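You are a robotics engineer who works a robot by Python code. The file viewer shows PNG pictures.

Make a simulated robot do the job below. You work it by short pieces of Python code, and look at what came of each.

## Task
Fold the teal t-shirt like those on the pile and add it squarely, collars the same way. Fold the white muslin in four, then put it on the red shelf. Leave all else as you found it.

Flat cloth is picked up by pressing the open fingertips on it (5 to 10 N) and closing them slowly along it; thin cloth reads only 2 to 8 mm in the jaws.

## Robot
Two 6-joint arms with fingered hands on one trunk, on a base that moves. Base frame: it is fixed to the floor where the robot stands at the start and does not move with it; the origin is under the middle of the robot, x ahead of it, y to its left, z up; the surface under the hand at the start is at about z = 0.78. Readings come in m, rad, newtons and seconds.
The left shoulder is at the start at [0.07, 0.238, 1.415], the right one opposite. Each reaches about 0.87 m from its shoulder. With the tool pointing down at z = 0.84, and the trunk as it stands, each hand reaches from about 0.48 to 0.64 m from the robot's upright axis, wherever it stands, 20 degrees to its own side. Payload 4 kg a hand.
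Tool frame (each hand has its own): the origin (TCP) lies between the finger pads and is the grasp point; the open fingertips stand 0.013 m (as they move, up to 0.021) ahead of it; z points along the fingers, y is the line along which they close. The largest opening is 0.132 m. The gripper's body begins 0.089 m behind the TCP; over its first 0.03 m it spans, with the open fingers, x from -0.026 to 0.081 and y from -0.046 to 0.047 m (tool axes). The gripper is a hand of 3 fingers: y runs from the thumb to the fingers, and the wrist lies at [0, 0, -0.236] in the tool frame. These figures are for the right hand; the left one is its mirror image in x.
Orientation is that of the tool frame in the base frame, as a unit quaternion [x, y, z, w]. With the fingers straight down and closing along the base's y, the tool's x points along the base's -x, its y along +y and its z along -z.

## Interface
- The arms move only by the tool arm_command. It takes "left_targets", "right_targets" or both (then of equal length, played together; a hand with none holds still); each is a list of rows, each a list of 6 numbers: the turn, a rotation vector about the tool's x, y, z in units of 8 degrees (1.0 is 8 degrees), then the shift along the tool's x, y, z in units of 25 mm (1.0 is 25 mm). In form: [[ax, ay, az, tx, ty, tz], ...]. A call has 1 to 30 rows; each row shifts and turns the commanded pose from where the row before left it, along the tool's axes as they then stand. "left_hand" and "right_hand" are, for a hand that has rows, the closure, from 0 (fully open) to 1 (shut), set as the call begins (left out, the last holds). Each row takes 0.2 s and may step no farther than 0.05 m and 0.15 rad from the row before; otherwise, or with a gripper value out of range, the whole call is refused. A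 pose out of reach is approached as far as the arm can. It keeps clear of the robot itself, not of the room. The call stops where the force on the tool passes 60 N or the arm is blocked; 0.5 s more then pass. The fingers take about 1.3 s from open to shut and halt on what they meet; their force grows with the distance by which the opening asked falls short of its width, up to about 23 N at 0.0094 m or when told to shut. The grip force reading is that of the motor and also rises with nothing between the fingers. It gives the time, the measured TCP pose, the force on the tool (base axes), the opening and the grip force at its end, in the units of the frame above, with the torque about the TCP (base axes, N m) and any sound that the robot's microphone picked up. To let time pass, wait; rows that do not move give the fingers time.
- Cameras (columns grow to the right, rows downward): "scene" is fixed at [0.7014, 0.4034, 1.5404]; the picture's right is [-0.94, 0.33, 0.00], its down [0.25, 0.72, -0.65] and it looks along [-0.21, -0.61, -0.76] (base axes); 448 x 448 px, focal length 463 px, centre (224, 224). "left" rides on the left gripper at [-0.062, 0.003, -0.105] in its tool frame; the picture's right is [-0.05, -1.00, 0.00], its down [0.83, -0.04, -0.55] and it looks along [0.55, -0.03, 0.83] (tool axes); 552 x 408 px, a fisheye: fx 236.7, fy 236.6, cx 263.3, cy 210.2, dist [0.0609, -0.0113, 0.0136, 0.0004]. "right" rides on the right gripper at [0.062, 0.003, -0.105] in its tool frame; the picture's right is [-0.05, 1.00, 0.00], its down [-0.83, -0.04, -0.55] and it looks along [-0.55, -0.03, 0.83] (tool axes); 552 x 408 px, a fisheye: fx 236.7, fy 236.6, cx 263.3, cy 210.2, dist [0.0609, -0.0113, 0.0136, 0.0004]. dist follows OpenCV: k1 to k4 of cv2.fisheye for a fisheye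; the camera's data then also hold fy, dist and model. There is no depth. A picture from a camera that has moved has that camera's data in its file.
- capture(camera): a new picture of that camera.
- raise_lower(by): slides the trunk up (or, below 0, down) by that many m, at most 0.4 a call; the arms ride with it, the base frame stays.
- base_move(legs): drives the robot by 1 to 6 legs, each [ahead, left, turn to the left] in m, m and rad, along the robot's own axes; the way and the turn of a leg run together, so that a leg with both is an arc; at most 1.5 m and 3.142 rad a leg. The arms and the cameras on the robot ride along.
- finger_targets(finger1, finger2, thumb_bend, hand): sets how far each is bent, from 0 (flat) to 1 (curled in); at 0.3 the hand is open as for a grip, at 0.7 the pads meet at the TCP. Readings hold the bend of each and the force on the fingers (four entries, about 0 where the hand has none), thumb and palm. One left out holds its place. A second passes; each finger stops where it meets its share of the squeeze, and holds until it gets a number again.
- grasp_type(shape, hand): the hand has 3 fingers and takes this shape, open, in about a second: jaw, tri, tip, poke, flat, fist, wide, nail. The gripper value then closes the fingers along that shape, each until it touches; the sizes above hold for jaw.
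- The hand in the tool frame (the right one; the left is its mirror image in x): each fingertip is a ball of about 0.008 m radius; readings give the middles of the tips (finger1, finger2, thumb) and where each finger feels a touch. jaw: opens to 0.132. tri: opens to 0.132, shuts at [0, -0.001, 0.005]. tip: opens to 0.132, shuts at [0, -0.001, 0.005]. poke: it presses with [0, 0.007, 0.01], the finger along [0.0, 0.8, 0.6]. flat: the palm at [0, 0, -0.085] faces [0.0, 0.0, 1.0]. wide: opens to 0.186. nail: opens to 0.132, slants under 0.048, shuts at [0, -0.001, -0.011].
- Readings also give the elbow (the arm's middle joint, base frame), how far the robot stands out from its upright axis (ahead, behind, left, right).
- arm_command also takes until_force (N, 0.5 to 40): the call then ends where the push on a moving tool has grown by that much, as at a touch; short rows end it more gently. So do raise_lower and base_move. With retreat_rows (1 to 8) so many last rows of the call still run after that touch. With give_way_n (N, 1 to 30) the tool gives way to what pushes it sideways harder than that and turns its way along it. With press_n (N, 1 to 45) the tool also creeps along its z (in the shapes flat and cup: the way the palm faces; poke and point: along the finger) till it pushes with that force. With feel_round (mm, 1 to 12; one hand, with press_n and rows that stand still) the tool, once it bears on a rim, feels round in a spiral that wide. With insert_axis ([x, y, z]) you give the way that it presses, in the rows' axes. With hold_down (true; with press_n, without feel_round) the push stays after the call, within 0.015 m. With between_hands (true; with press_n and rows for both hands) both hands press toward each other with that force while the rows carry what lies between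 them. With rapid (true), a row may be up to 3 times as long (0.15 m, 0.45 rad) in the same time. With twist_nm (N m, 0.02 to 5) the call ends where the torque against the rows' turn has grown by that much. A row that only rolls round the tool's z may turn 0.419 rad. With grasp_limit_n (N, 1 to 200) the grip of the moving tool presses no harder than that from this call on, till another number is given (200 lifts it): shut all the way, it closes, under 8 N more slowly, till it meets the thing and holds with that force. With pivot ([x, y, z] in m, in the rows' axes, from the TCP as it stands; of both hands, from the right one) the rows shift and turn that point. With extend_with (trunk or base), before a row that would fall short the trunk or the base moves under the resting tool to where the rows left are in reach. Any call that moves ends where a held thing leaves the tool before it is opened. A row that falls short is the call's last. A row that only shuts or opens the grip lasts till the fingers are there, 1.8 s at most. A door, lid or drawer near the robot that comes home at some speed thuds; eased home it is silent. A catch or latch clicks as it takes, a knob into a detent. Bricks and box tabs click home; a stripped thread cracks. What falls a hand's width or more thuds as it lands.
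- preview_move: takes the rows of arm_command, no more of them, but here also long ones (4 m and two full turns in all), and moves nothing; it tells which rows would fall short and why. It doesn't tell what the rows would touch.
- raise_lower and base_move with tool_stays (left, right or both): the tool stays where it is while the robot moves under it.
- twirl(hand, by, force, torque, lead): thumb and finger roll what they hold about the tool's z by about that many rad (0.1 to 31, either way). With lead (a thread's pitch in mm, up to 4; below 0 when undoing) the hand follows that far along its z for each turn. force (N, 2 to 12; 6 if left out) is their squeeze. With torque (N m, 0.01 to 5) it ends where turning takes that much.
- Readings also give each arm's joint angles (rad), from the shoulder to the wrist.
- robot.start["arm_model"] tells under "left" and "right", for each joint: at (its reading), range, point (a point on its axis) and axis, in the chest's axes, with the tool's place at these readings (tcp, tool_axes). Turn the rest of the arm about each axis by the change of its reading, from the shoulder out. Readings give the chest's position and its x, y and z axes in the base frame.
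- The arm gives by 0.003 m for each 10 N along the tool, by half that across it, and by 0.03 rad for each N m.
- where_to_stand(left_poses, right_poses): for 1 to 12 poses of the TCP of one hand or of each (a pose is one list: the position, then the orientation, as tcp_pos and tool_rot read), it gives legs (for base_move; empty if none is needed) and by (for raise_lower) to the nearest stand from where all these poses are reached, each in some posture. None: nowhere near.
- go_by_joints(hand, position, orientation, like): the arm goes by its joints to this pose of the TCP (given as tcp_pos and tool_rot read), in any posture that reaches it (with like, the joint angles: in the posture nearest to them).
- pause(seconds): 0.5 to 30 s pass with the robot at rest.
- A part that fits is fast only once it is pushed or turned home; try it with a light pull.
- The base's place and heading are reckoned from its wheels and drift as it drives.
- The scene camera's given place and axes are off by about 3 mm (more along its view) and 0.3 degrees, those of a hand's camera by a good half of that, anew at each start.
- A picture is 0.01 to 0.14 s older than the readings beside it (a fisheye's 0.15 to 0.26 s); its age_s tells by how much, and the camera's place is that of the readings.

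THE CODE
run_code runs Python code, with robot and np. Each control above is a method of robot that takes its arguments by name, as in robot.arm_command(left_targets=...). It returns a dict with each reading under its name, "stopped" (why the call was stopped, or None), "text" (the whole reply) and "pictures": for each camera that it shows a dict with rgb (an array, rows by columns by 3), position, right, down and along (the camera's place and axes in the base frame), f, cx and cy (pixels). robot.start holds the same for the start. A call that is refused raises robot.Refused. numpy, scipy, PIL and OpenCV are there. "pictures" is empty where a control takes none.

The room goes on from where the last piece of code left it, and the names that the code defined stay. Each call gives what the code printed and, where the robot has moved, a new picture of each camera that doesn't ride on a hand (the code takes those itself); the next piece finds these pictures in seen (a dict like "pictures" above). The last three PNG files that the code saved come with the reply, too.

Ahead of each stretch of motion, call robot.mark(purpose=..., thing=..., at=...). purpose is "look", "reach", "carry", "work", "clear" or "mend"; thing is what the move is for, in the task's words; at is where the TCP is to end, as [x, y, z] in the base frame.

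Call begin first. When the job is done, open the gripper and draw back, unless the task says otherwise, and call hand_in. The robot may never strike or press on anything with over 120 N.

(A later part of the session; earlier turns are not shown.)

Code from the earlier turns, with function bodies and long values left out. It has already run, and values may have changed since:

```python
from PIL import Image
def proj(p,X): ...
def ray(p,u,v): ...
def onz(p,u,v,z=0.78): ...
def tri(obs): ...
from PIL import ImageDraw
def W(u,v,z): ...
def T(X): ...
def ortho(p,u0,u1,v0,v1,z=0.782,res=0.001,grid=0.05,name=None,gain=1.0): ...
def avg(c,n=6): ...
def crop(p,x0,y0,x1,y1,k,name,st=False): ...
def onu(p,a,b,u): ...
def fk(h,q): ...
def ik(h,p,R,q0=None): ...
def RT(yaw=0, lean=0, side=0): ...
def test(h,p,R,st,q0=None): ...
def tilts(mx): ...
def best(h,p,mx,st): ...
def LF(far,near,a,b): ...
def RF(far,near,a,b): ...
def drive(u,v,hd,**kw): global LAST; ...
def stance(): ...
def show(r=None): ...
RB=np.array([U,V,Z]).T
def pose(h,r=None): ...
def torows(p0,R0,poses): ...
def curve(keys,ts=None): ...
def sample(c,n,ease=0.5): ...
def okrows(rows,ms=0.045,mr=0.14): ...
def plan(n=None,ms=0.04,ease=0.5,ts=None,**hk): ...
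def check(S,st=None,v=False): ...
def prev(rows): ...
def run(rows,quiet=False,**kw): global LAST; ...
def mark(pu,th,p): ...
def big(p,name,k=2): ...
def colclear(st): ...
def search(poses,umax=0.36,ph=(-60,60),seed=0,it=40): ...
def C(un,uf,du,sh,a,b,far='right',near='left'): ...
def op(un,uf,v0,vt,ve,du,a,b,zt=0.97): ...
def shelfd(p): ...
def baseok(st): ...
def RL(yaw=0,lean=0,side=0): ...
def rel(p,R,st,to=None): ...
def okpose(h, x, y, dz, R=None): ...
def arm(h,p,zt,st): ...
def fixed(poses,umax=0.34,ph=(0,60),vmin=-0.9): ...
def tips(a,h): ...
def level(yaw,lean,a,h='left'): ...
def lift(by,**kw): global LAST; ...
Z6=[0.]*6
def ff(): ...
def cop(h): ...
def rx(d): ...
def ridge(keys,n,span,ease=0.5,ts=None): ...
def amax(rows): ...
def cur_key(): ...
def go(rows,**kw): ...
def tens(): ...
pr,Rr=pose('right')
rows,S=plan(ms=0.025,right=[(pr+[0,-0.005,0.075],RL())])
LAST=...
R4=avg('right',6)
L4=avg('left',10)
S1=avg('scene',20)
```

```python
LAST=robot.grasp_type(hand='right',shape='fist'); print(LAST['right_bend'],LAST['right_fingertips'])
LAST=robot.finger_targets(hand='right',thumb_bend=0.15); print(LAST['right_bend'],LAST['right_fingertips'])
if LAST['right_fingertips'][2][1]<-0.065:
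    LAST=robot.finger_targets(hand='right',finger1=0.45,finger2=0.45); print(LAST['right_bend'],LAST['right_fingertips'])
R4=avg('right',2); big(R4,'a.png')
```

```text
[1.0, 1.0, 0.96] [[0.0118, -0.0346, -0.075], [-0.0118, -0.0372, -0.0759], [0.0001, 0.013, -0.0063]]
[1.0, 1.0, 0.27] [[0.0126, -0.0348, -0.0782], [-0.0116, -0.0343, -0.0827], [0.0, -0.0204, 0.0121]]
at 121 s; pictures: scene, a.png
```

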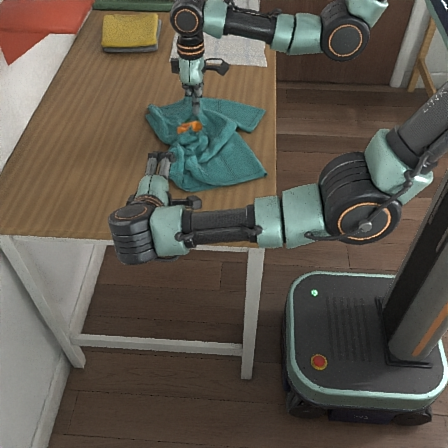

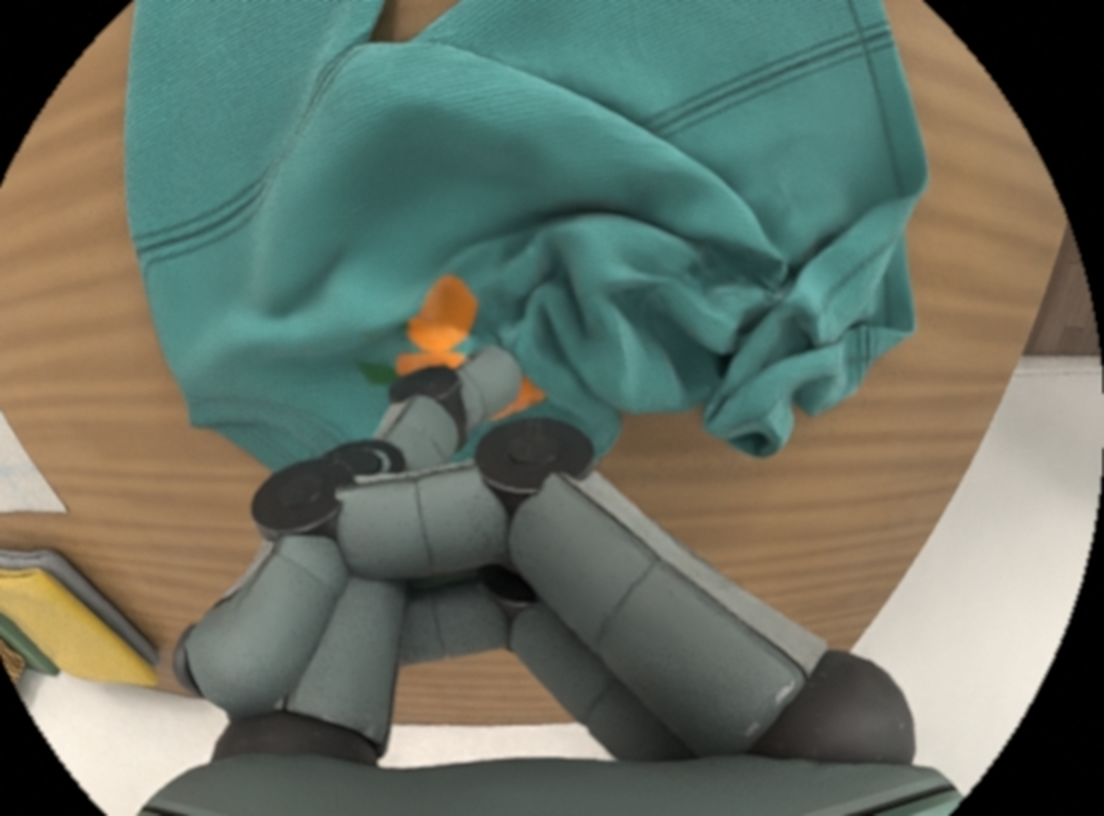

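```python
LAST=robot.finger_targets(hand='right',thumb_bend=1.0); print(LAST['right_bend'],LAST['right_fingertips'])
LAST=robot.finger_targets(hand='right',finger1=0.3,finger2=0.3); print(LAST['right_bend'],LAST['right_fingertips'])
R4=avg('right',2); big(R4,'a.png')
```

```text
[1.0, 1.0, 0.32] [[0.0119, -0.0335, -0.0816], [-0.0123, -0.0353, -0.0863], [0.0002, 0.001, 0.0059]]
[1.0, 1.0, 1.0] [[0.0117, -0.0423, -0.0708], [-0.0119, -0.0436, -0.0758], [-0.0005, 0.0189, -0.0076]]
at 123 s; pictures: scene, a.png
```

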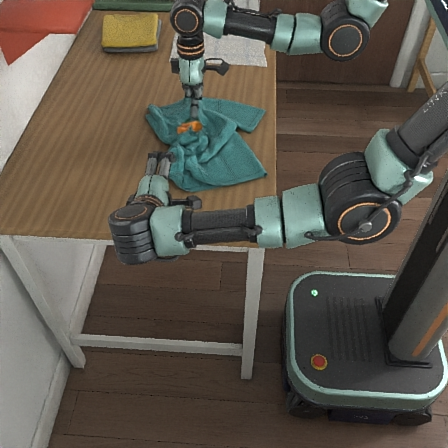

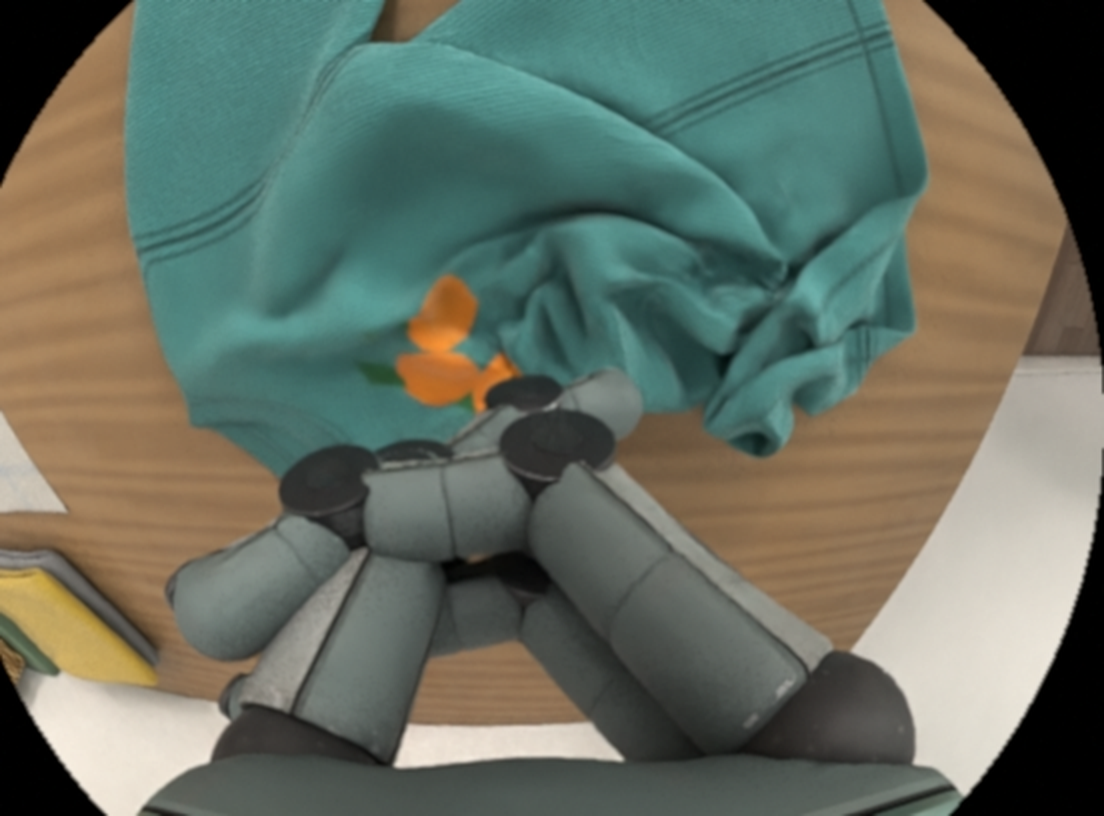

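```python
LAST=robot.pause(seconds=1.5); print(LAST['right_bend'],LAST['right_fingertips'])
LAST=robot.finger_targets(hand='right',finger1=0.3,finger2=0.3); print(LAST['right_bend'],LAST['right_fingertips'])
R4=avg('right',2); big(R4,'a.png')
```

```text
[1.0, 1.0, 1.0] [[0.0126, -0.0442, -0.0693], [-0.0117, -0.0449, -0.075], [-0.0009, 0.0243, -0.0179]]
[1.0, 1.0, 1.0] [[0.0126, -0.0442, -0.0693], [-0.0118, -0.0452, -0.0742], [0.0012, 0.0284, -0.0312]]
at 126 s; pictures: scene, a.png
```

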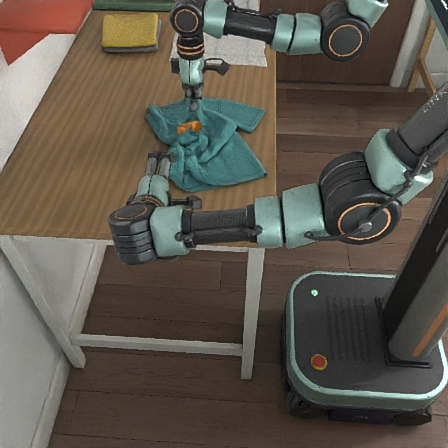

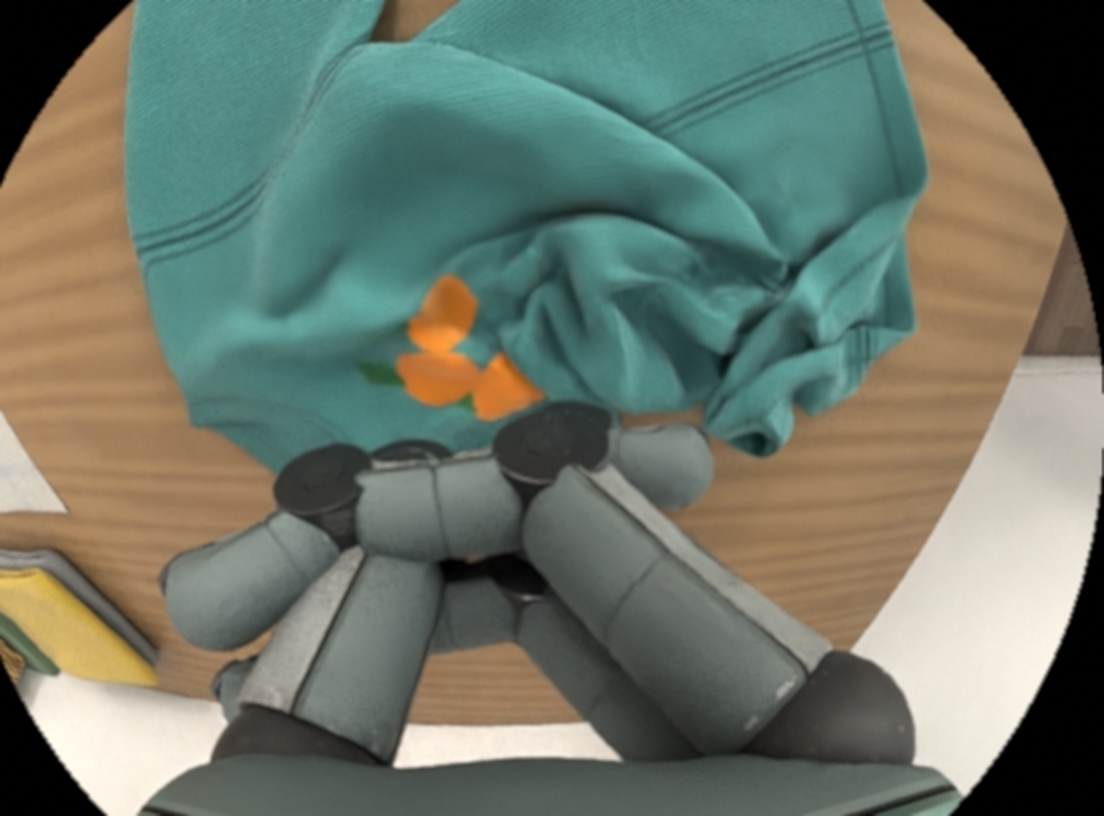

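```python
for kw in [dict(finger1=0.0),dict(finger2=0.0)]:
    LAST=robot.finger_targets(hand='right',**kw); print(kw,LAST['right_bend'],LAST['right_fingertips'],LAST['right_grip_force'],LAST['clock'])
R4=avg('right',2); big(R4,'a.png')
```

```text
{'finger1': 0.0} [1.0, 1.0, 1.0] [[0.0126, -0.0442, -0.0693], [-0.0112, -0.047, -0.0732], [-0.0005, 0.0272, -0.0418]] 0.0 127.3
{'finger2': 0.0} [1.0, 1.0, 1.0] [[0.0121, -0.0448, -0.0676], [-0.0121, -0.0482, -0.0714], [-0.0004, 0.0273, -0.0432]] 0.0 128.6
at 129 s; pictures: scene, a.png
```

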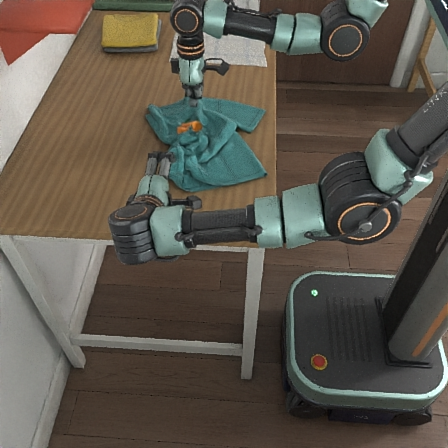

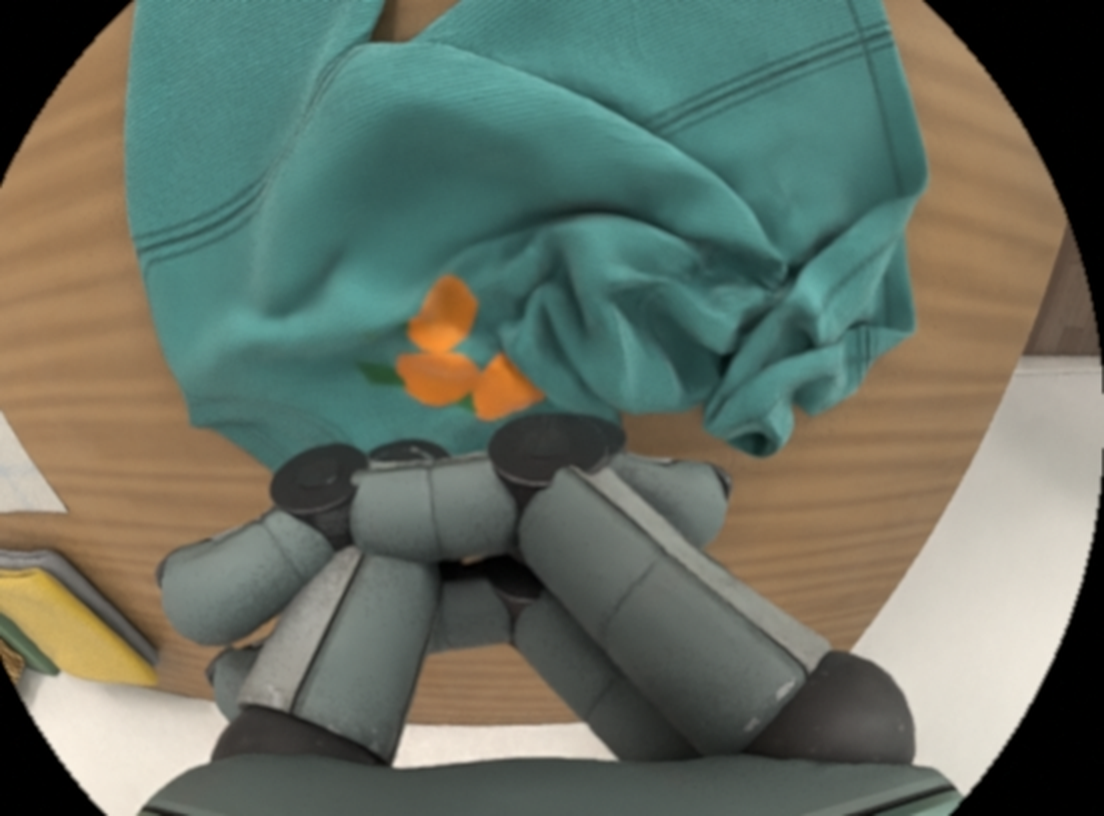

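```python
LAST=robot.grasp_type(hand='right',shape='jaw'); print(LAST['right_bend'],LAST['right_fingertips'],LAST['right_grip_force'])
if LAST['right_fingertips'][0][1]<0.03:
    run({'right':[Z6]*8},right_hand=1,quiet=True); print(LAST['right_bend'],LAST['right_fingertips'],LAST['right_grip_force'])
R4=avg('right',2); big(R4,'a.png')
```

```text
[1.0, 1.0, 0.31] [[0.0118, -0.0588, -0.0468], [-0.0124, -0.0628, -0.0548], [0.0005, -0.0233, 0.013]] 0.1
[1.0, 1.0, 0.84] [[0.012, -0.056, -0.0545], [-0.0117, -0.0606, -0.0605], [-0.0002, 0.0058, -0.0019]] 22.5
at 137 s; pictures: scene, a.png
```

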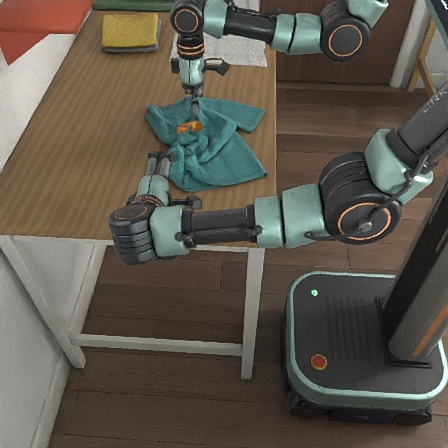

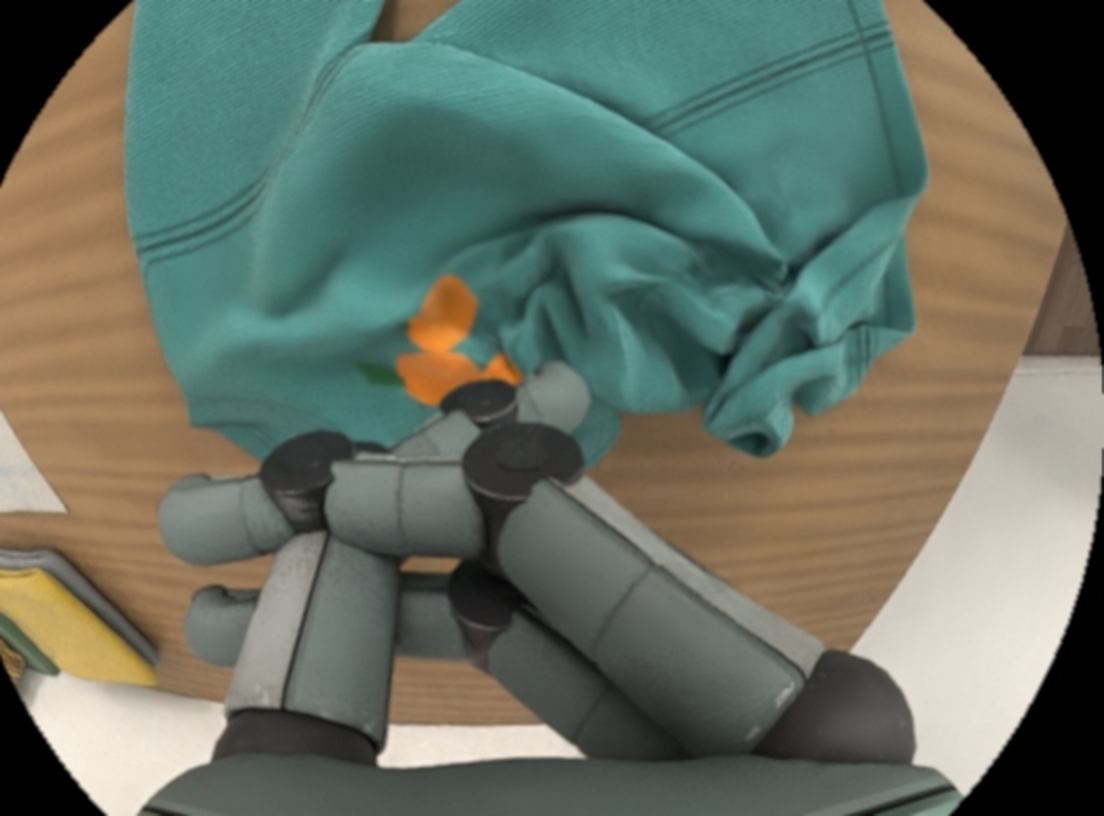

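```python
LAST=robot.grasp_type(hand='right',shape='wide'); print(LAST['right_bend'],LAST['right_fingertips'],LAST['right_grip_force'])
for i in range(3):
    LAST=robot.pause(seconds=3); print(LAST['right_bend'],LAST['right_fingertips'])
R4=avg('right',4); crop(R4,60,150,460,400,3,'a.png',True)
```

```text
[1.0, 1.0, 0.31] [[0.0114, -0.0597, -0.0476], [-0.012, -0.0654, -0.053], [0.0, -0.027, 0.014]] 0.1
[1.0, 1.0, 0.24] [[0.0121, -0.0599, -0.0444], [-0.012, -0.0654, -0.053], [-0.0003, -0.0332, 0.0132]]
[1.0, 1.0, 0.24] [[0.0118, -0.0615, -0.0447], [-0.0123, -0.0647, -0.0543], [-0.0007, -0.0341, 0.0127]]
[1.0, 1.0, 0.23] [[0.0118, -0.0615, -0.0447], [-0.0119, -0.0662, -0.0528], [-0.0007, -0.0341, 0.0127]]
at 149 s; pictures: scene, a.png
```

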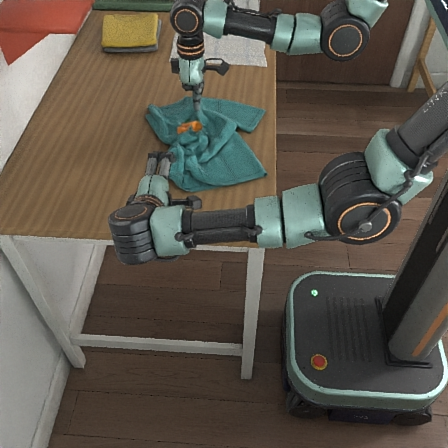

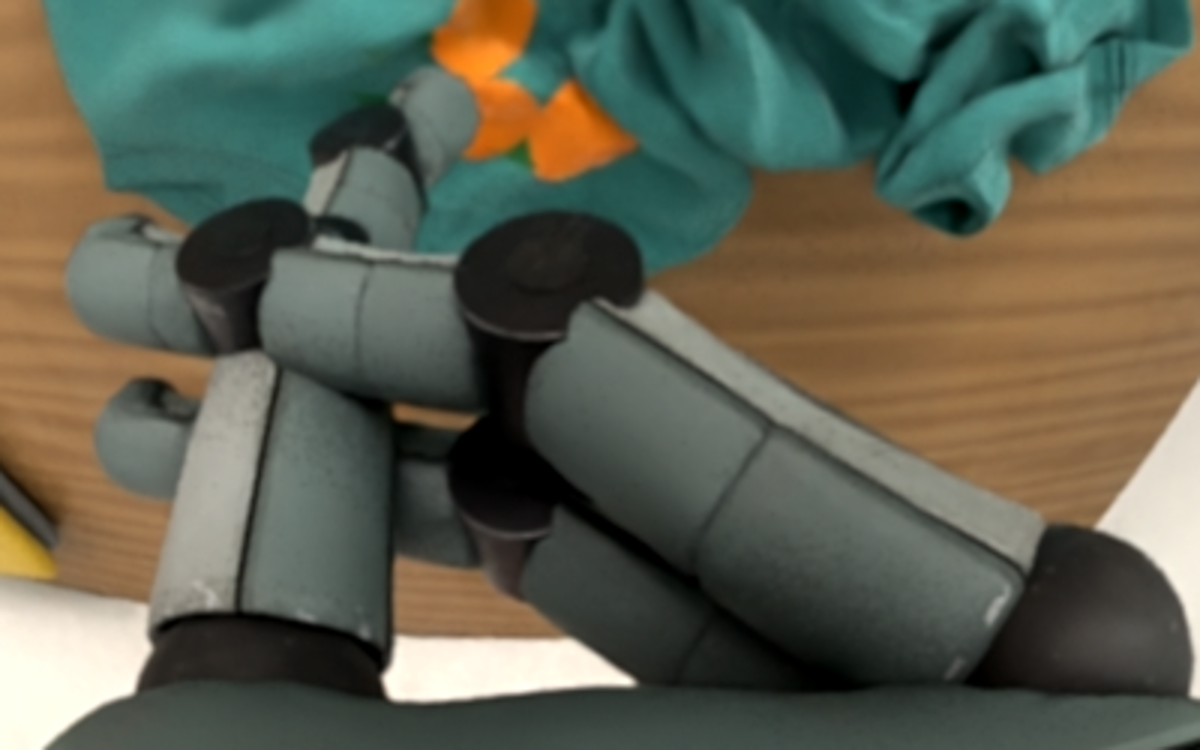

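```python
LAST=robot.finger_targets(hand='right',finger1=1.0,finger2=1.0,thumb_bend=0.0); print(LAST['right_bend'],LAST['right_fingertips'])
LAST=robot.pause(seconds=2); print(LAST['right_bend'],LAST['right_fingertips'])
R4=avg('right',4); crop(R4,60,150,460,400,3,'a.png',True)
```

```text
[1.0, 1.0, 0.29] [[0.0117, -0.0564, -0.0619], [-0.0122, -0.0619, -0.0677], [0.0001, -0.0327, 0.0146]]
[1.0, 1.0, 0.26] [[0.0122, -0.0479, -0.0661], [-0.0128, -0.0581, -0.07], [0.0009, -0.0276, 0.015]]
at 155 s; pictures: scene, a.png
```

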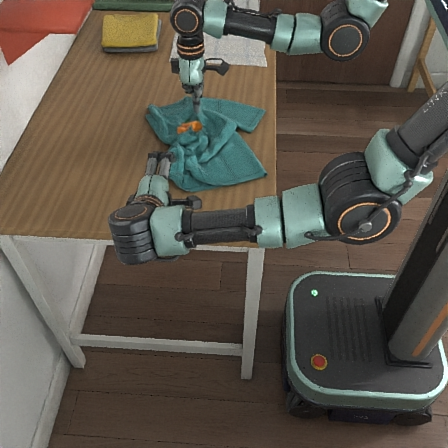

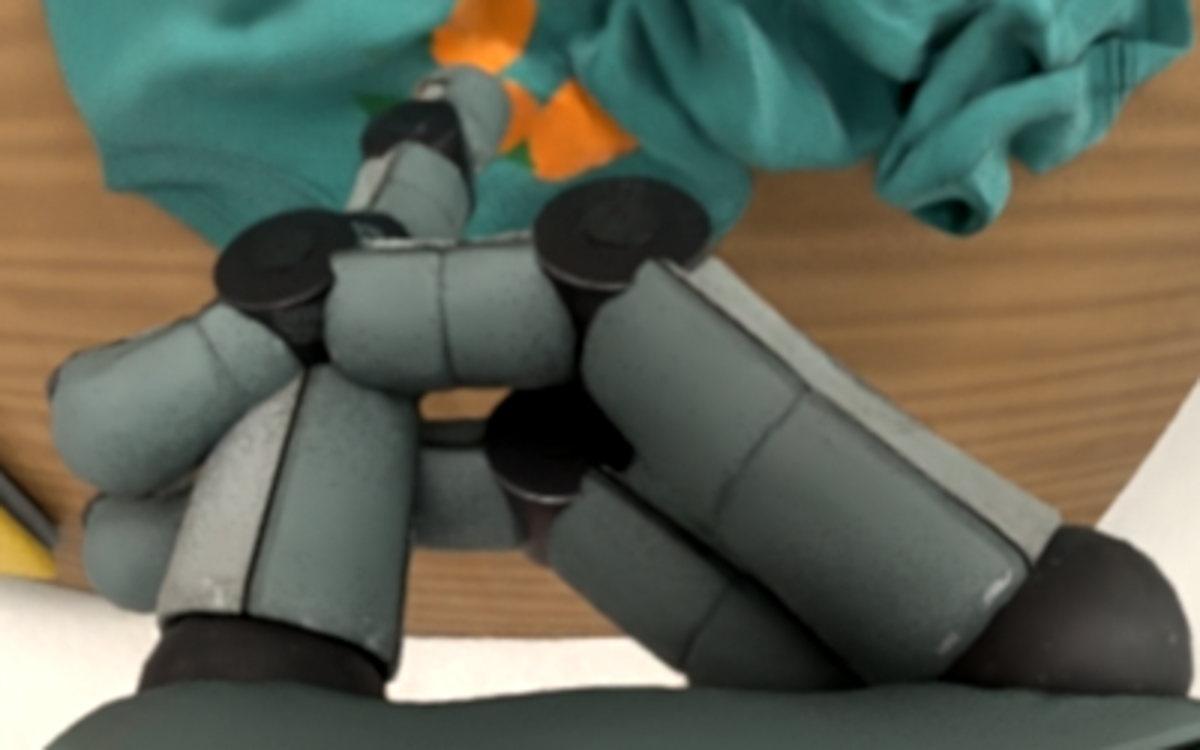

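```python
cam=dict(R4); pr,Rr=pose('right'); Rw=RB@Rr; pw=RB@pr
ct={'position':Rw.T@(R4['position']-pw),'right':Rw.T@R4['right'],'down':Rw.T@R4['down'],'along':Rw.T@R4['along'],**{k:R4[k] for k in('f','fy','cx','cy','dist','model')}}
def yz(px,x):
    d=ray(ct,px[0]/2-.25,px[1]/2-.25); return (ct['position']+d*(x-ct['position'][0])/d[0])[1:]
D={'open':((880,438),(835,350),(220,500),(0.074,0.005),(-0.075,0.004)),'c.6':((850,425),(745,343),(225,497),(0.034,0.005),(-0.036,0.004)),'closed':((772,408),(650,345),(305,478),(0.010,0.004),(-0.007,0.002)),
'B':((583,435),(402,392),(315,485),(-0.044,-0.0275),(-0.026,0.013)),'B2':((608,428),(420,395),(335,488),(-0.0415,-0.0323),(-0.0254,0.0135)),'A':((546,450),(322,490),(365,460),(-0.0345,-0.0754),(0.008,-0.004)),'D':((535,452),(303,497),(360,460),(-0.035,-0.078),(-0.02,0.012)),'E1':((557,445),(328,483),(415,452),(-0.042,-0.071),(0.019,-0.008)),'E3':((545,450),(320,483),(408,452),(-0.045,-0.068),(0.027,-0.043)),'Fc':((522,457),(313,466),(355,455),(-0.056,-0.0545),(0.006,-0.002)),'wide':((485,483),(282,463),(333,457),(-0.0615,-0.0447),(-0.034,0.013)),'now':((535,455),(312,472),(360,452),(-0.048,-0.066),(-0.0276,0.015))}
im=Image.new('RGB',(1400,1050),'white'); dr=ImageDraw.Draw(im)
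for i,(k,v) in enumerate(D.items()):
    k1,k2,t1=yz(v[0],0.022),yz(v[1],0.021),yz(v[2],0.0105); print(k,k1,k2,v[3],'|',t1,v[4],'len',np.linalg.norm(k1-k2).round(4),np.linalg.norm(k2-v[3]).round(4))
    o=np.array([175+350*(i%4),270+350*(i//4)]); P_=lambda p:tuple(o+np.array([p[0],p[1]])*2000+[0,-20])
    dr.line([P_((0.036,-0.088)),P_(k1),P_(k2),P_(v[3])],fill='blue',width=3); dr.line([P_((-0.036,-0.088)),P_(t1),P_(v[4])],fill='red',width=3); dr.text(tuple(o+[-150,-240]),k,fill='black')
    for p,c in [(k1,'blue'),(k2,'blue'),(v[3],'blue'),(t1,'red'),(v[4],'red')]:
        q=P_(p); dr.ellipse([q[0]-16,q[1]-16,q[0]+16,q[1]+16],outline=c)
im.save('a.png')
```

```text
open [ 0.0583 -0.0525] [ 0.0706 -0.018 ] (0.074, 0.005) | [-0.0582 -0.0481] (-0.075, 0.004) len 0.0366 0.0232
c.6 [ 0.0546 -0.0484] [ 0.0489 -0.0142] (0.034, 0.005) | [-0.0575 -0.0473] (-0.036, 0.004) len 0.0347 0.0243
closed [ 0.0422 -0.0423] [ 0.0269 -0.0144] (0.01, 0.004) | [-0.0418 -0.0418] (-0.007, 0.002) len 0.0318 0.025
B [ 0.0091 -0.0474] [-0.0228 -0.0299] (-0.044, -0.0275) | [-0.0388 -0.0438] (-0.026, 0.013) len 0.0364 0.0213
B2 [ 0.0131 -0.0459] [-0.019  -0.0314] (-0.0415, -0.0323) | [-0.0344 -0.0447] (-0.0254, 0.0135) len 0.0352 0.0225
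A [ 0.0034 -0.0507] [-0.029  -0.0571] (-0.0345, -0.0754) | [-0.0309 -0.0367] (0.008, -0.004) len 0.033 0.0191
D [ 0.0018 -0.0511] [-0.0316 -0.0586] (-0.035, -0.078) | [-0.0319 -0.0367] (-0.02, 0.012) len 0.0342 0.0197
E1 [ 0.0051 -0.0496] [-0.0286 -0.0555] (-0.042, -0.071) | [-0.0213 -0.0347] (0.019, -0.008) len 0.0342 0.0205
E3 [ 0.0033 -0.0507] [-0.0299 -0.0555] (-0.045, -0.068) | [-0.0227 -0.0346] (0.027, -0.043) len 0.0335 0.0196
Fc [-0.     -0.0521] [-0.0327 -0.0515] (-0.056, -0.0545) | [-0.0334 -0.035 ] (0.006, -0.002) len 0.0326 0.0235
wide [-0.005  -0.0575] [-0.0387 -0.0505] (-0.0615, -0.0447) | [-0.038  -0.0355] (-0.034, 0.013) len 0.0345 0.0235
now [ 0.0018 -0.0518] [-0.0323 -0.0529] (-0.048, -0.066) | [-0.0327 -0.0341] (-0.0276, 0.015) len 0.0341 0.0205
at 155 s; pictures: a.png
```

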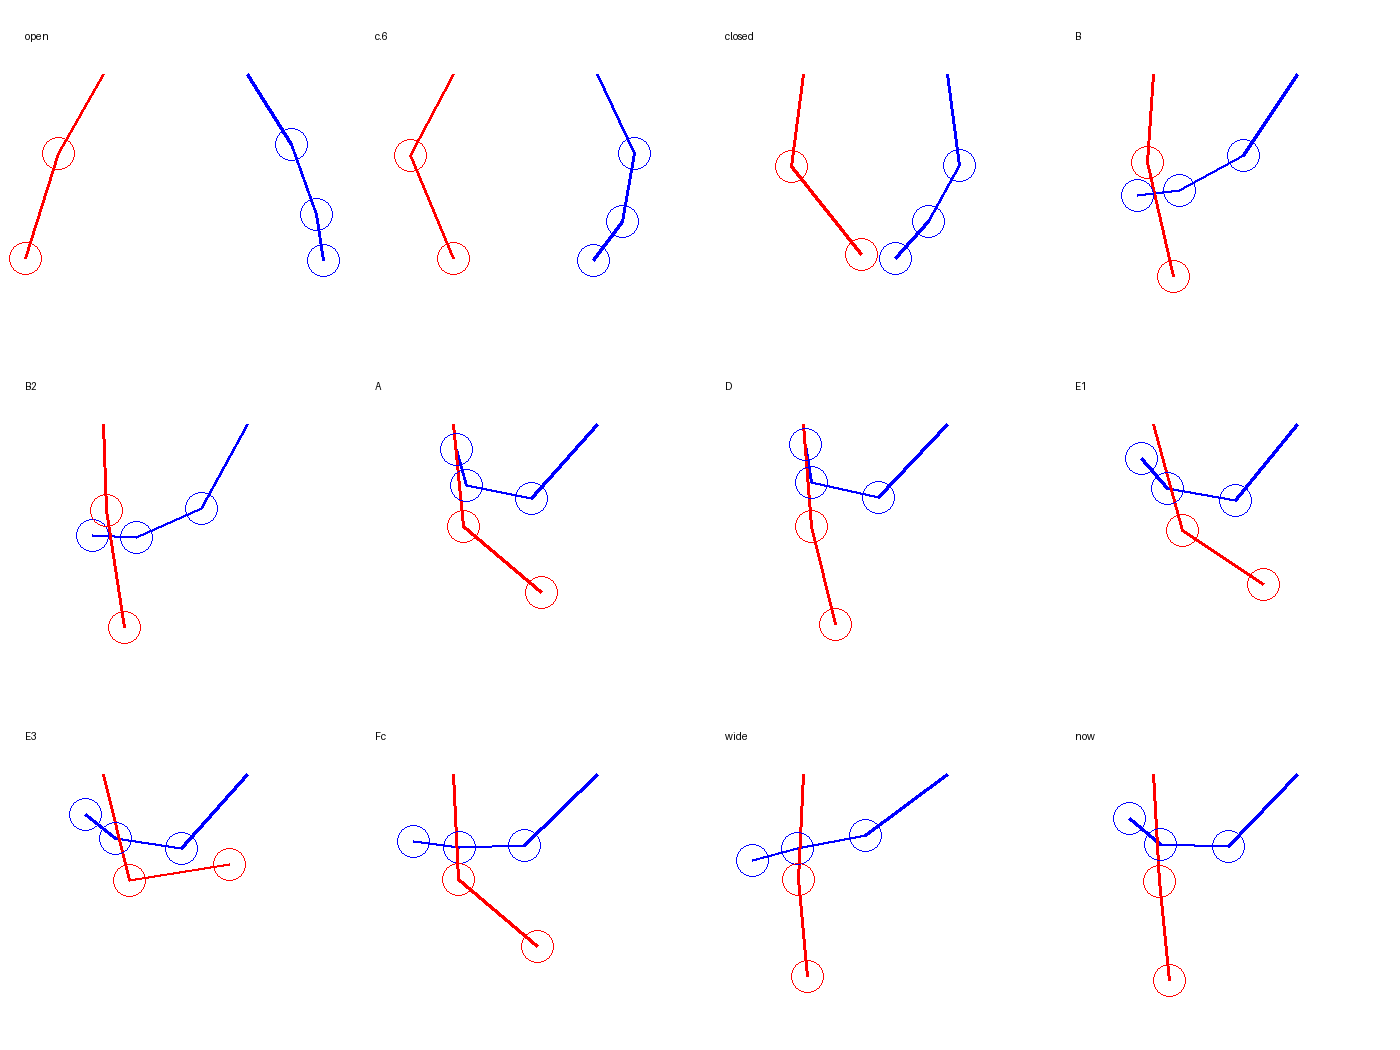

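```python
LAST=robot.grasp_type(hand='right',shape='fist'); print(LAST['right_bend'],LAST['right_fingertips'])
LAST=robot.pause(seconds=1.5); print(LAST['right_bend'],LAST['right_fingertips'])
R4=avg('right',3); big(R4,'a.png')
```

```text
[1.0, 1.0, 1.0] [[0.012, -0.0367, -0.0769], [-0.012, -0.0367, -0.0853], [0.0005, 0.0214, -0.0131]]
[1.0, 1.0, 1.0] [[0.0119, -0.0363, -0.0799], [-0.012, -0.0367, -0.0853], [0.0003, 0.0195, -0.0118]]
at 158 s; pictures: scene, a.png
```

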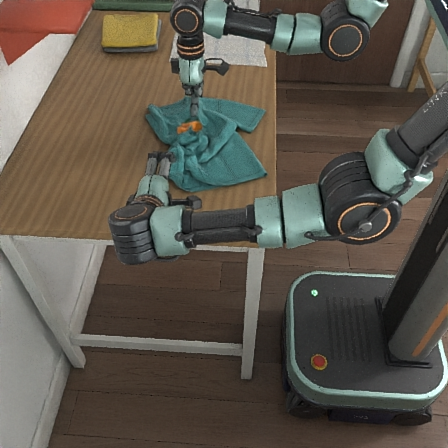

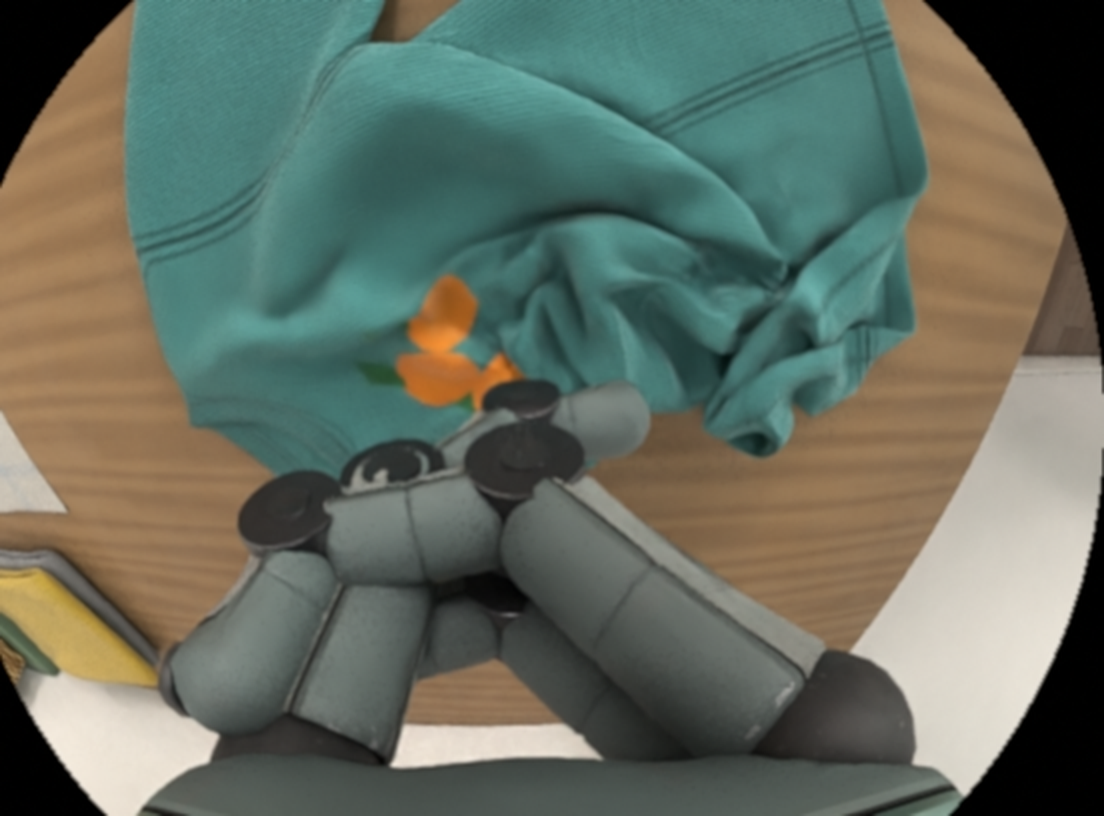

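```python
LAST=robot.finger_targets(hand='right',thumb_bend=0.15); print(LAST['right_bend'],LAST['right_fingertips'])
Rj=RL(0,0,-22); th=np.array(LAST['right_fingertips'][2]); tp=np.array([0.60,-0.575,0.80])-Rj@th; print(tp)
rows,S=plan(right=[((0.605,-0.45,0.87),RL(0,0,-12)),(tp,Rj)]); check(S)
mark('mend','right hand',tp); go(rows)
run({'right':[Z6]*5},press_n=20); ff()
R4=avg('right',2); big(R4,'a.png')
```

```text
[1.0, 1.0, 0.32] [[0.0122, -0.0349, -0.0812], [-0.012, -0.0367, -0.0853], [0.0002, 0.0035, 0.004]]
[ 0.6002 -0.5767  0.805 ]
right n 10 min margin 0.044 reach 0.052 q1 0.01 q5 1.75 shelf wrist 0.262 elbow 0.572
t 161.6 stopped None stance [ 0.1009 -0.0605  1.373   0.3682]
  left [0.6361 0.0104 0.9222] F [-0.3, 0.3, -0.4] w 0.0589 g 0.1 q [ 0.42  0.1   0.    1.    1.24 -1.57 -1.73]
  right [ 0.5997 -0.5768  0.8057] F [-0.6, 0.7, 0.6] w 0.084 g 0.1 q [ 0.34  0.38  0.    1.04 -0.02 -1.36 -1.68]
t 163.1 stopped None stance [ 0.1009 -0.0605  1.3731  0.3682]
  left [0.6356 0.0115 0.9222] F [0.0, 0.3, 0.3] w 0.0589 g 0.0 q [ 0.43  0.1   0.    1.    1.24 -1.56 -1.73]
  right [ 0.6004 -0.585   0.7887] F [-1.2, 3.2, 9.3] w 0.0837 g 4.6 q [ 0.37  0.38  0.    0.93 -0.04 -1.28 -1.68]
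  left fingers [0.0, 0.1, 0.0, 0.1, 0.0, 0.0] tips [[-0.0123, 0.0375, 0.0048], [0.0116, 0.0383, 0.0045], [-0.0002, -0.0393, 0.0047]] tipz [0.9546 0.9553 0.8844]
  right fingers [0.0, 0.1, 0.0, 0.1, 8.4, 0.0] tips [[0.0121, -0.0349, -0.0847], [-0.0122, -0.0374, -0.0867], [0.0004, -0.0303, 0.0138]] tipz [0.8803 0.8831 0.7875]
at 163 s; pictures: scene, a.png
```

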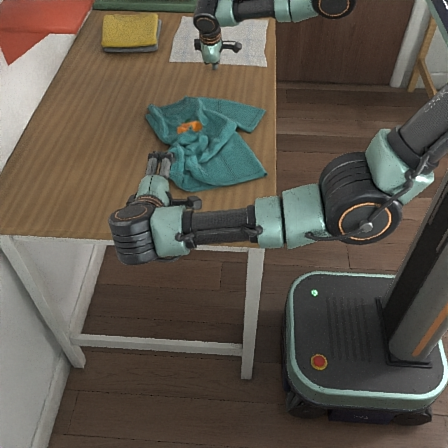

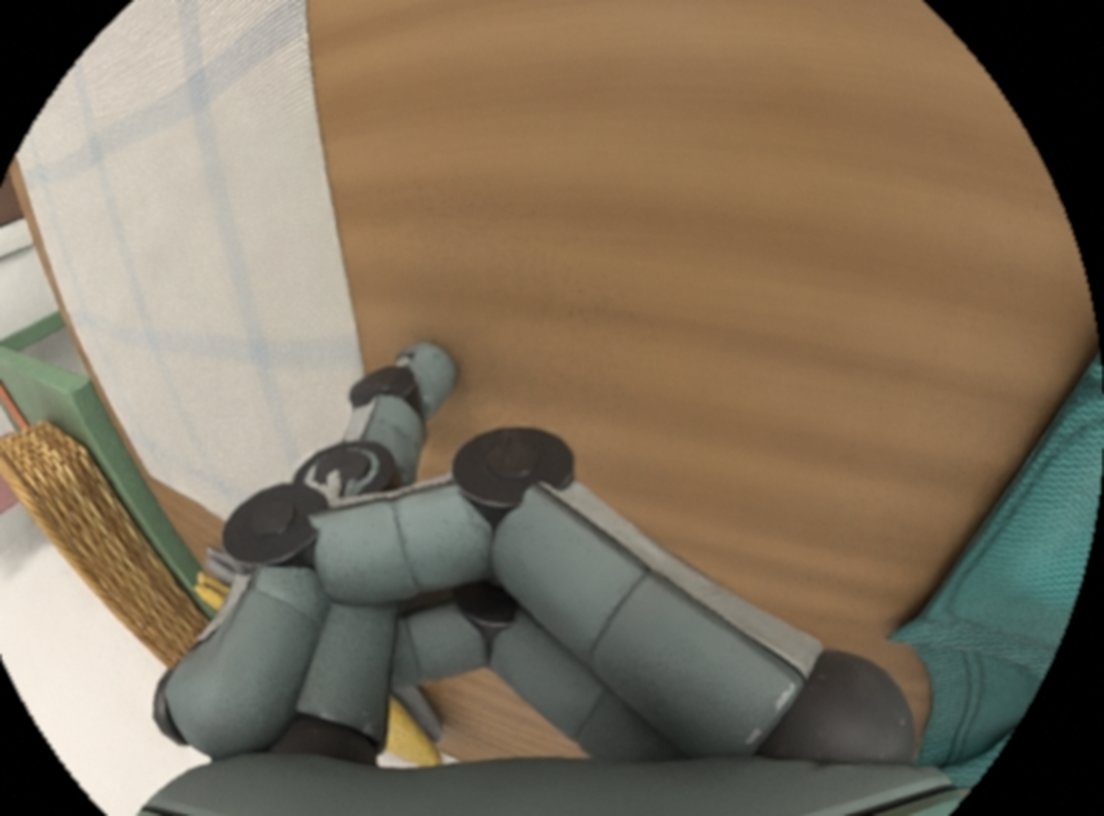

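```python
stp=(pose('right')[1].T@np.array([0,0.008,0])/0.025).tolist()
for i in range(3):
    run({'right':[[0,0,0]+stp]*3},press_n=18,quiet=True); p,R=pose('right')
    print(LAST['stopped'],p,RB.T@np.array(LAST['right_force']),LAST['right_bend'],LAST['right_fingertips'],'thumb at',p+R@np.array(LAST['right_fingertips'][2]))
    if LAST['right_fingertips'][2][1]<-0.085 or p[2]<0.755: break
R4=avg('right',2); big(R4,'a.png')
```

```text
None [ 0.6006 -0.5662  0.777 ] [-0.0113  0.5384  5.8   ] [1.0, 1.0, 0.18] [[0.0121, -0.0348, -0.0864], [-0.0117, -0.0372, -0.088], [-0.0002, -0.054, 0.0111]] thumb at [ 0.6006 -0.6202  0.7876]
None [ 0.5997 -0.5465  0.762 ] [-0.1172  0.2762  1.    ] [1.0, 1.0, 0.19] [[0.0116, -0.0362, -0.0891], [-0.0117, -0.0373, -0.0899], [-0.0001, -0.0805, 0.0019]] thumb at [ 0.5996 -0.6218  0.7906]
None [ 0.6001 -0.5282  0.7488] [-0.5748  0.8424  2.2   ] [1.0, 1.0, 0.17] [[0.0116, -0.0362, -0.0891], [-0.0118, -0.0384, -0.0909], [0.0006, -0.0912, -0.0036]] thumb at [ 0.5993 -0.6112  0.7867]
at 166 s; pictures: scene, a.png
```

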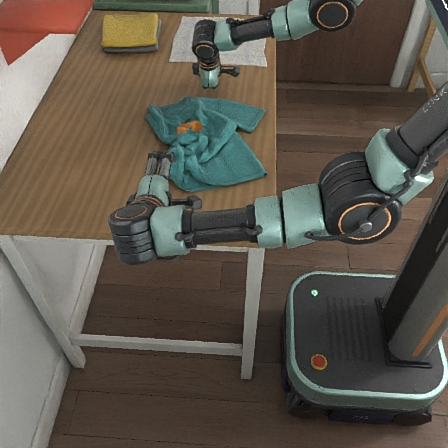

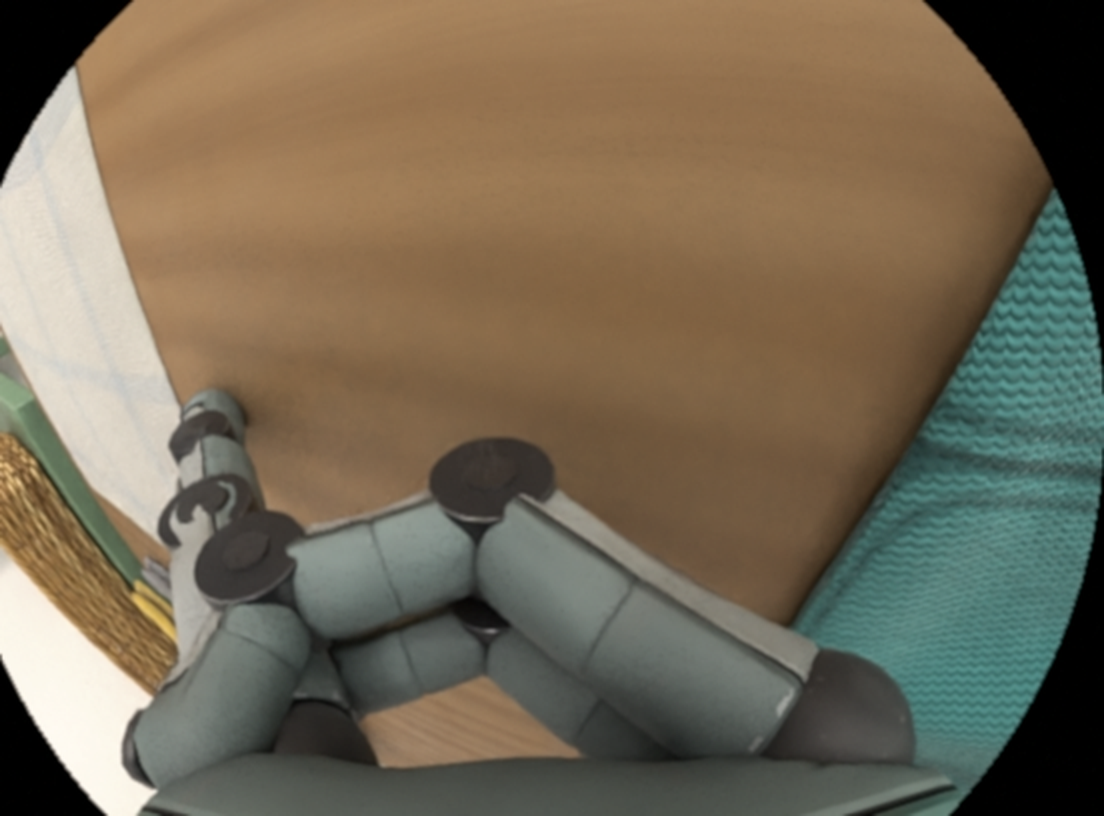

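```python
p,R=pose('right'); mark('clear','right hand',(0.60,-0.52,0.86))
rows,S=plan(ms=0.03,right=[((0.60,-0.52,0.86),RL(0,0,-8))]); go(rows); print(LAST['right_bend'],LAST['right_fingertips'])
LAST=robot.finger_targets(hand='right',finger1=0.5,finger2=0.5); print(LAST['right_bend'],LAST['right_fingertips'])
LAST=robot.pause(seconds=1.0); print(LAST['right_bend'],LAST['right_fingertips'])
R4=avg('right',2); big(R4,'a.png')
```

```text
t 167.8 stopped None stance [ 0.1009 -0.0605  1.373   0.3682]
  left [0.6362 0.0103 0.9222] F [-0.1, 0.6, 0.0] w 0.0589 g 0.0 q [ 0.42  0.1   0.    1.    1.24 -1.57 -1.73]
  right [ 0.5995 -0.5203  0.8597] F [-0.5, 0.3, 0.0] w 0.0868 g 0.1 q [ 0.29  0.45  0.    1.31  0.3  -1.6  -1.68]
[1.0, 1.0, 0.16] [[0.0129, -0.0363, -0.0892], [-0.0117, -0.0391, -0.0908], [-0.0003, -0.088, -0.0021]]
[1.0, 1.0, 0.17] [[0.0122, -0.0428, -0.0834], [-0.012, -0.0472, -0.0838], [0.0006, -0.0852, -0.0006]]
[1.0, 1.0, 0.16] [[0.0122, -0.0428, -0.0834], [-0.012, -0.0472, -0.0838], [0.0006, -0.0852, -0.0006]]
at 170 s; pictures: scene, a.png
```

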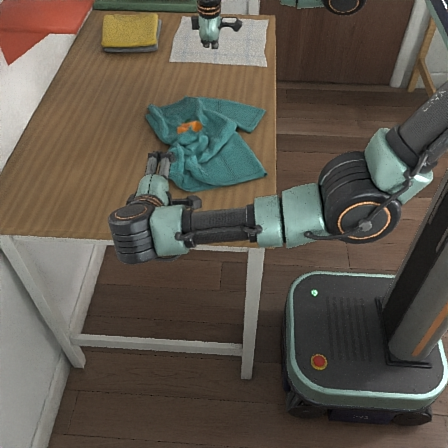

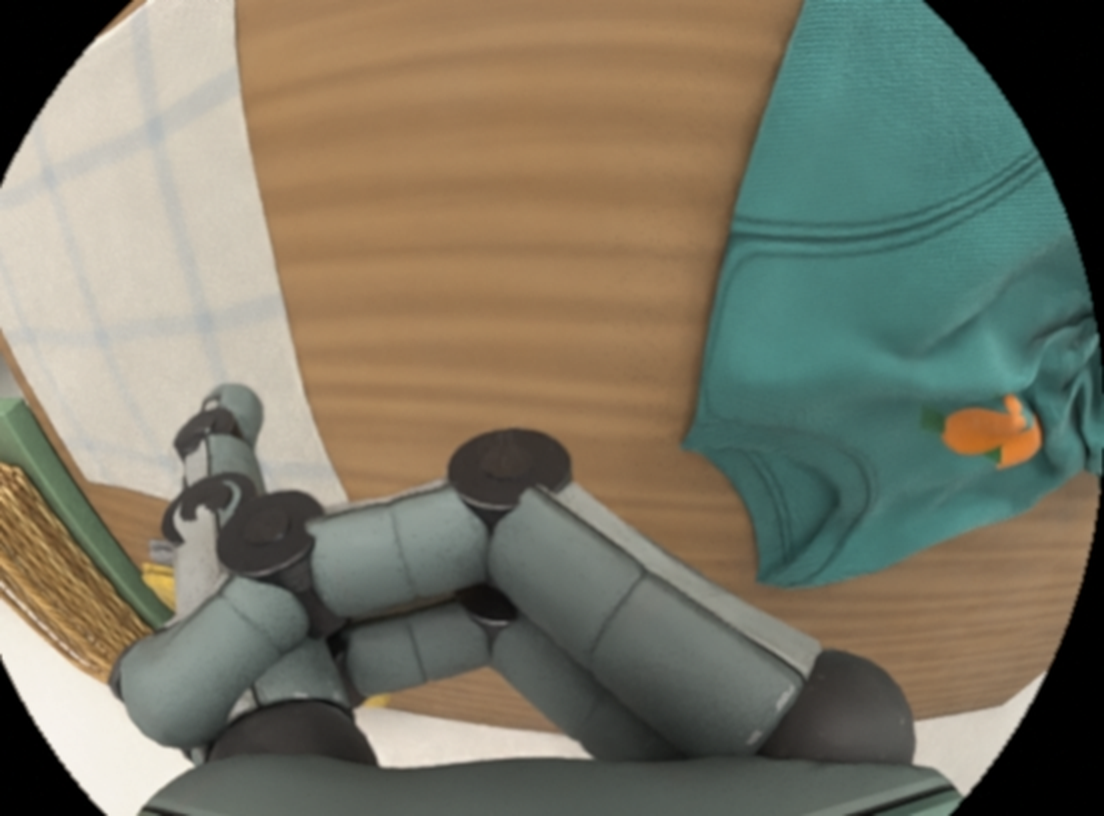

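```python
mark('mend','right hand',pose('right')[0])
LAST=robot.grasp_type(hand='right',shape='wide'); print(LAST['right_bend'],LAST['right_fingertips'])
R4=avg('right',2); big(R4,'a.png')
```

```text
[1.0, 1.0, 0.16] [[0.0118, -0.0466, -0.0757], [-0.0118, -0.0516, -0.0723], [0.0003, -0.081, -0.0005]]
at 171 s; pictures: scene, a.png
```

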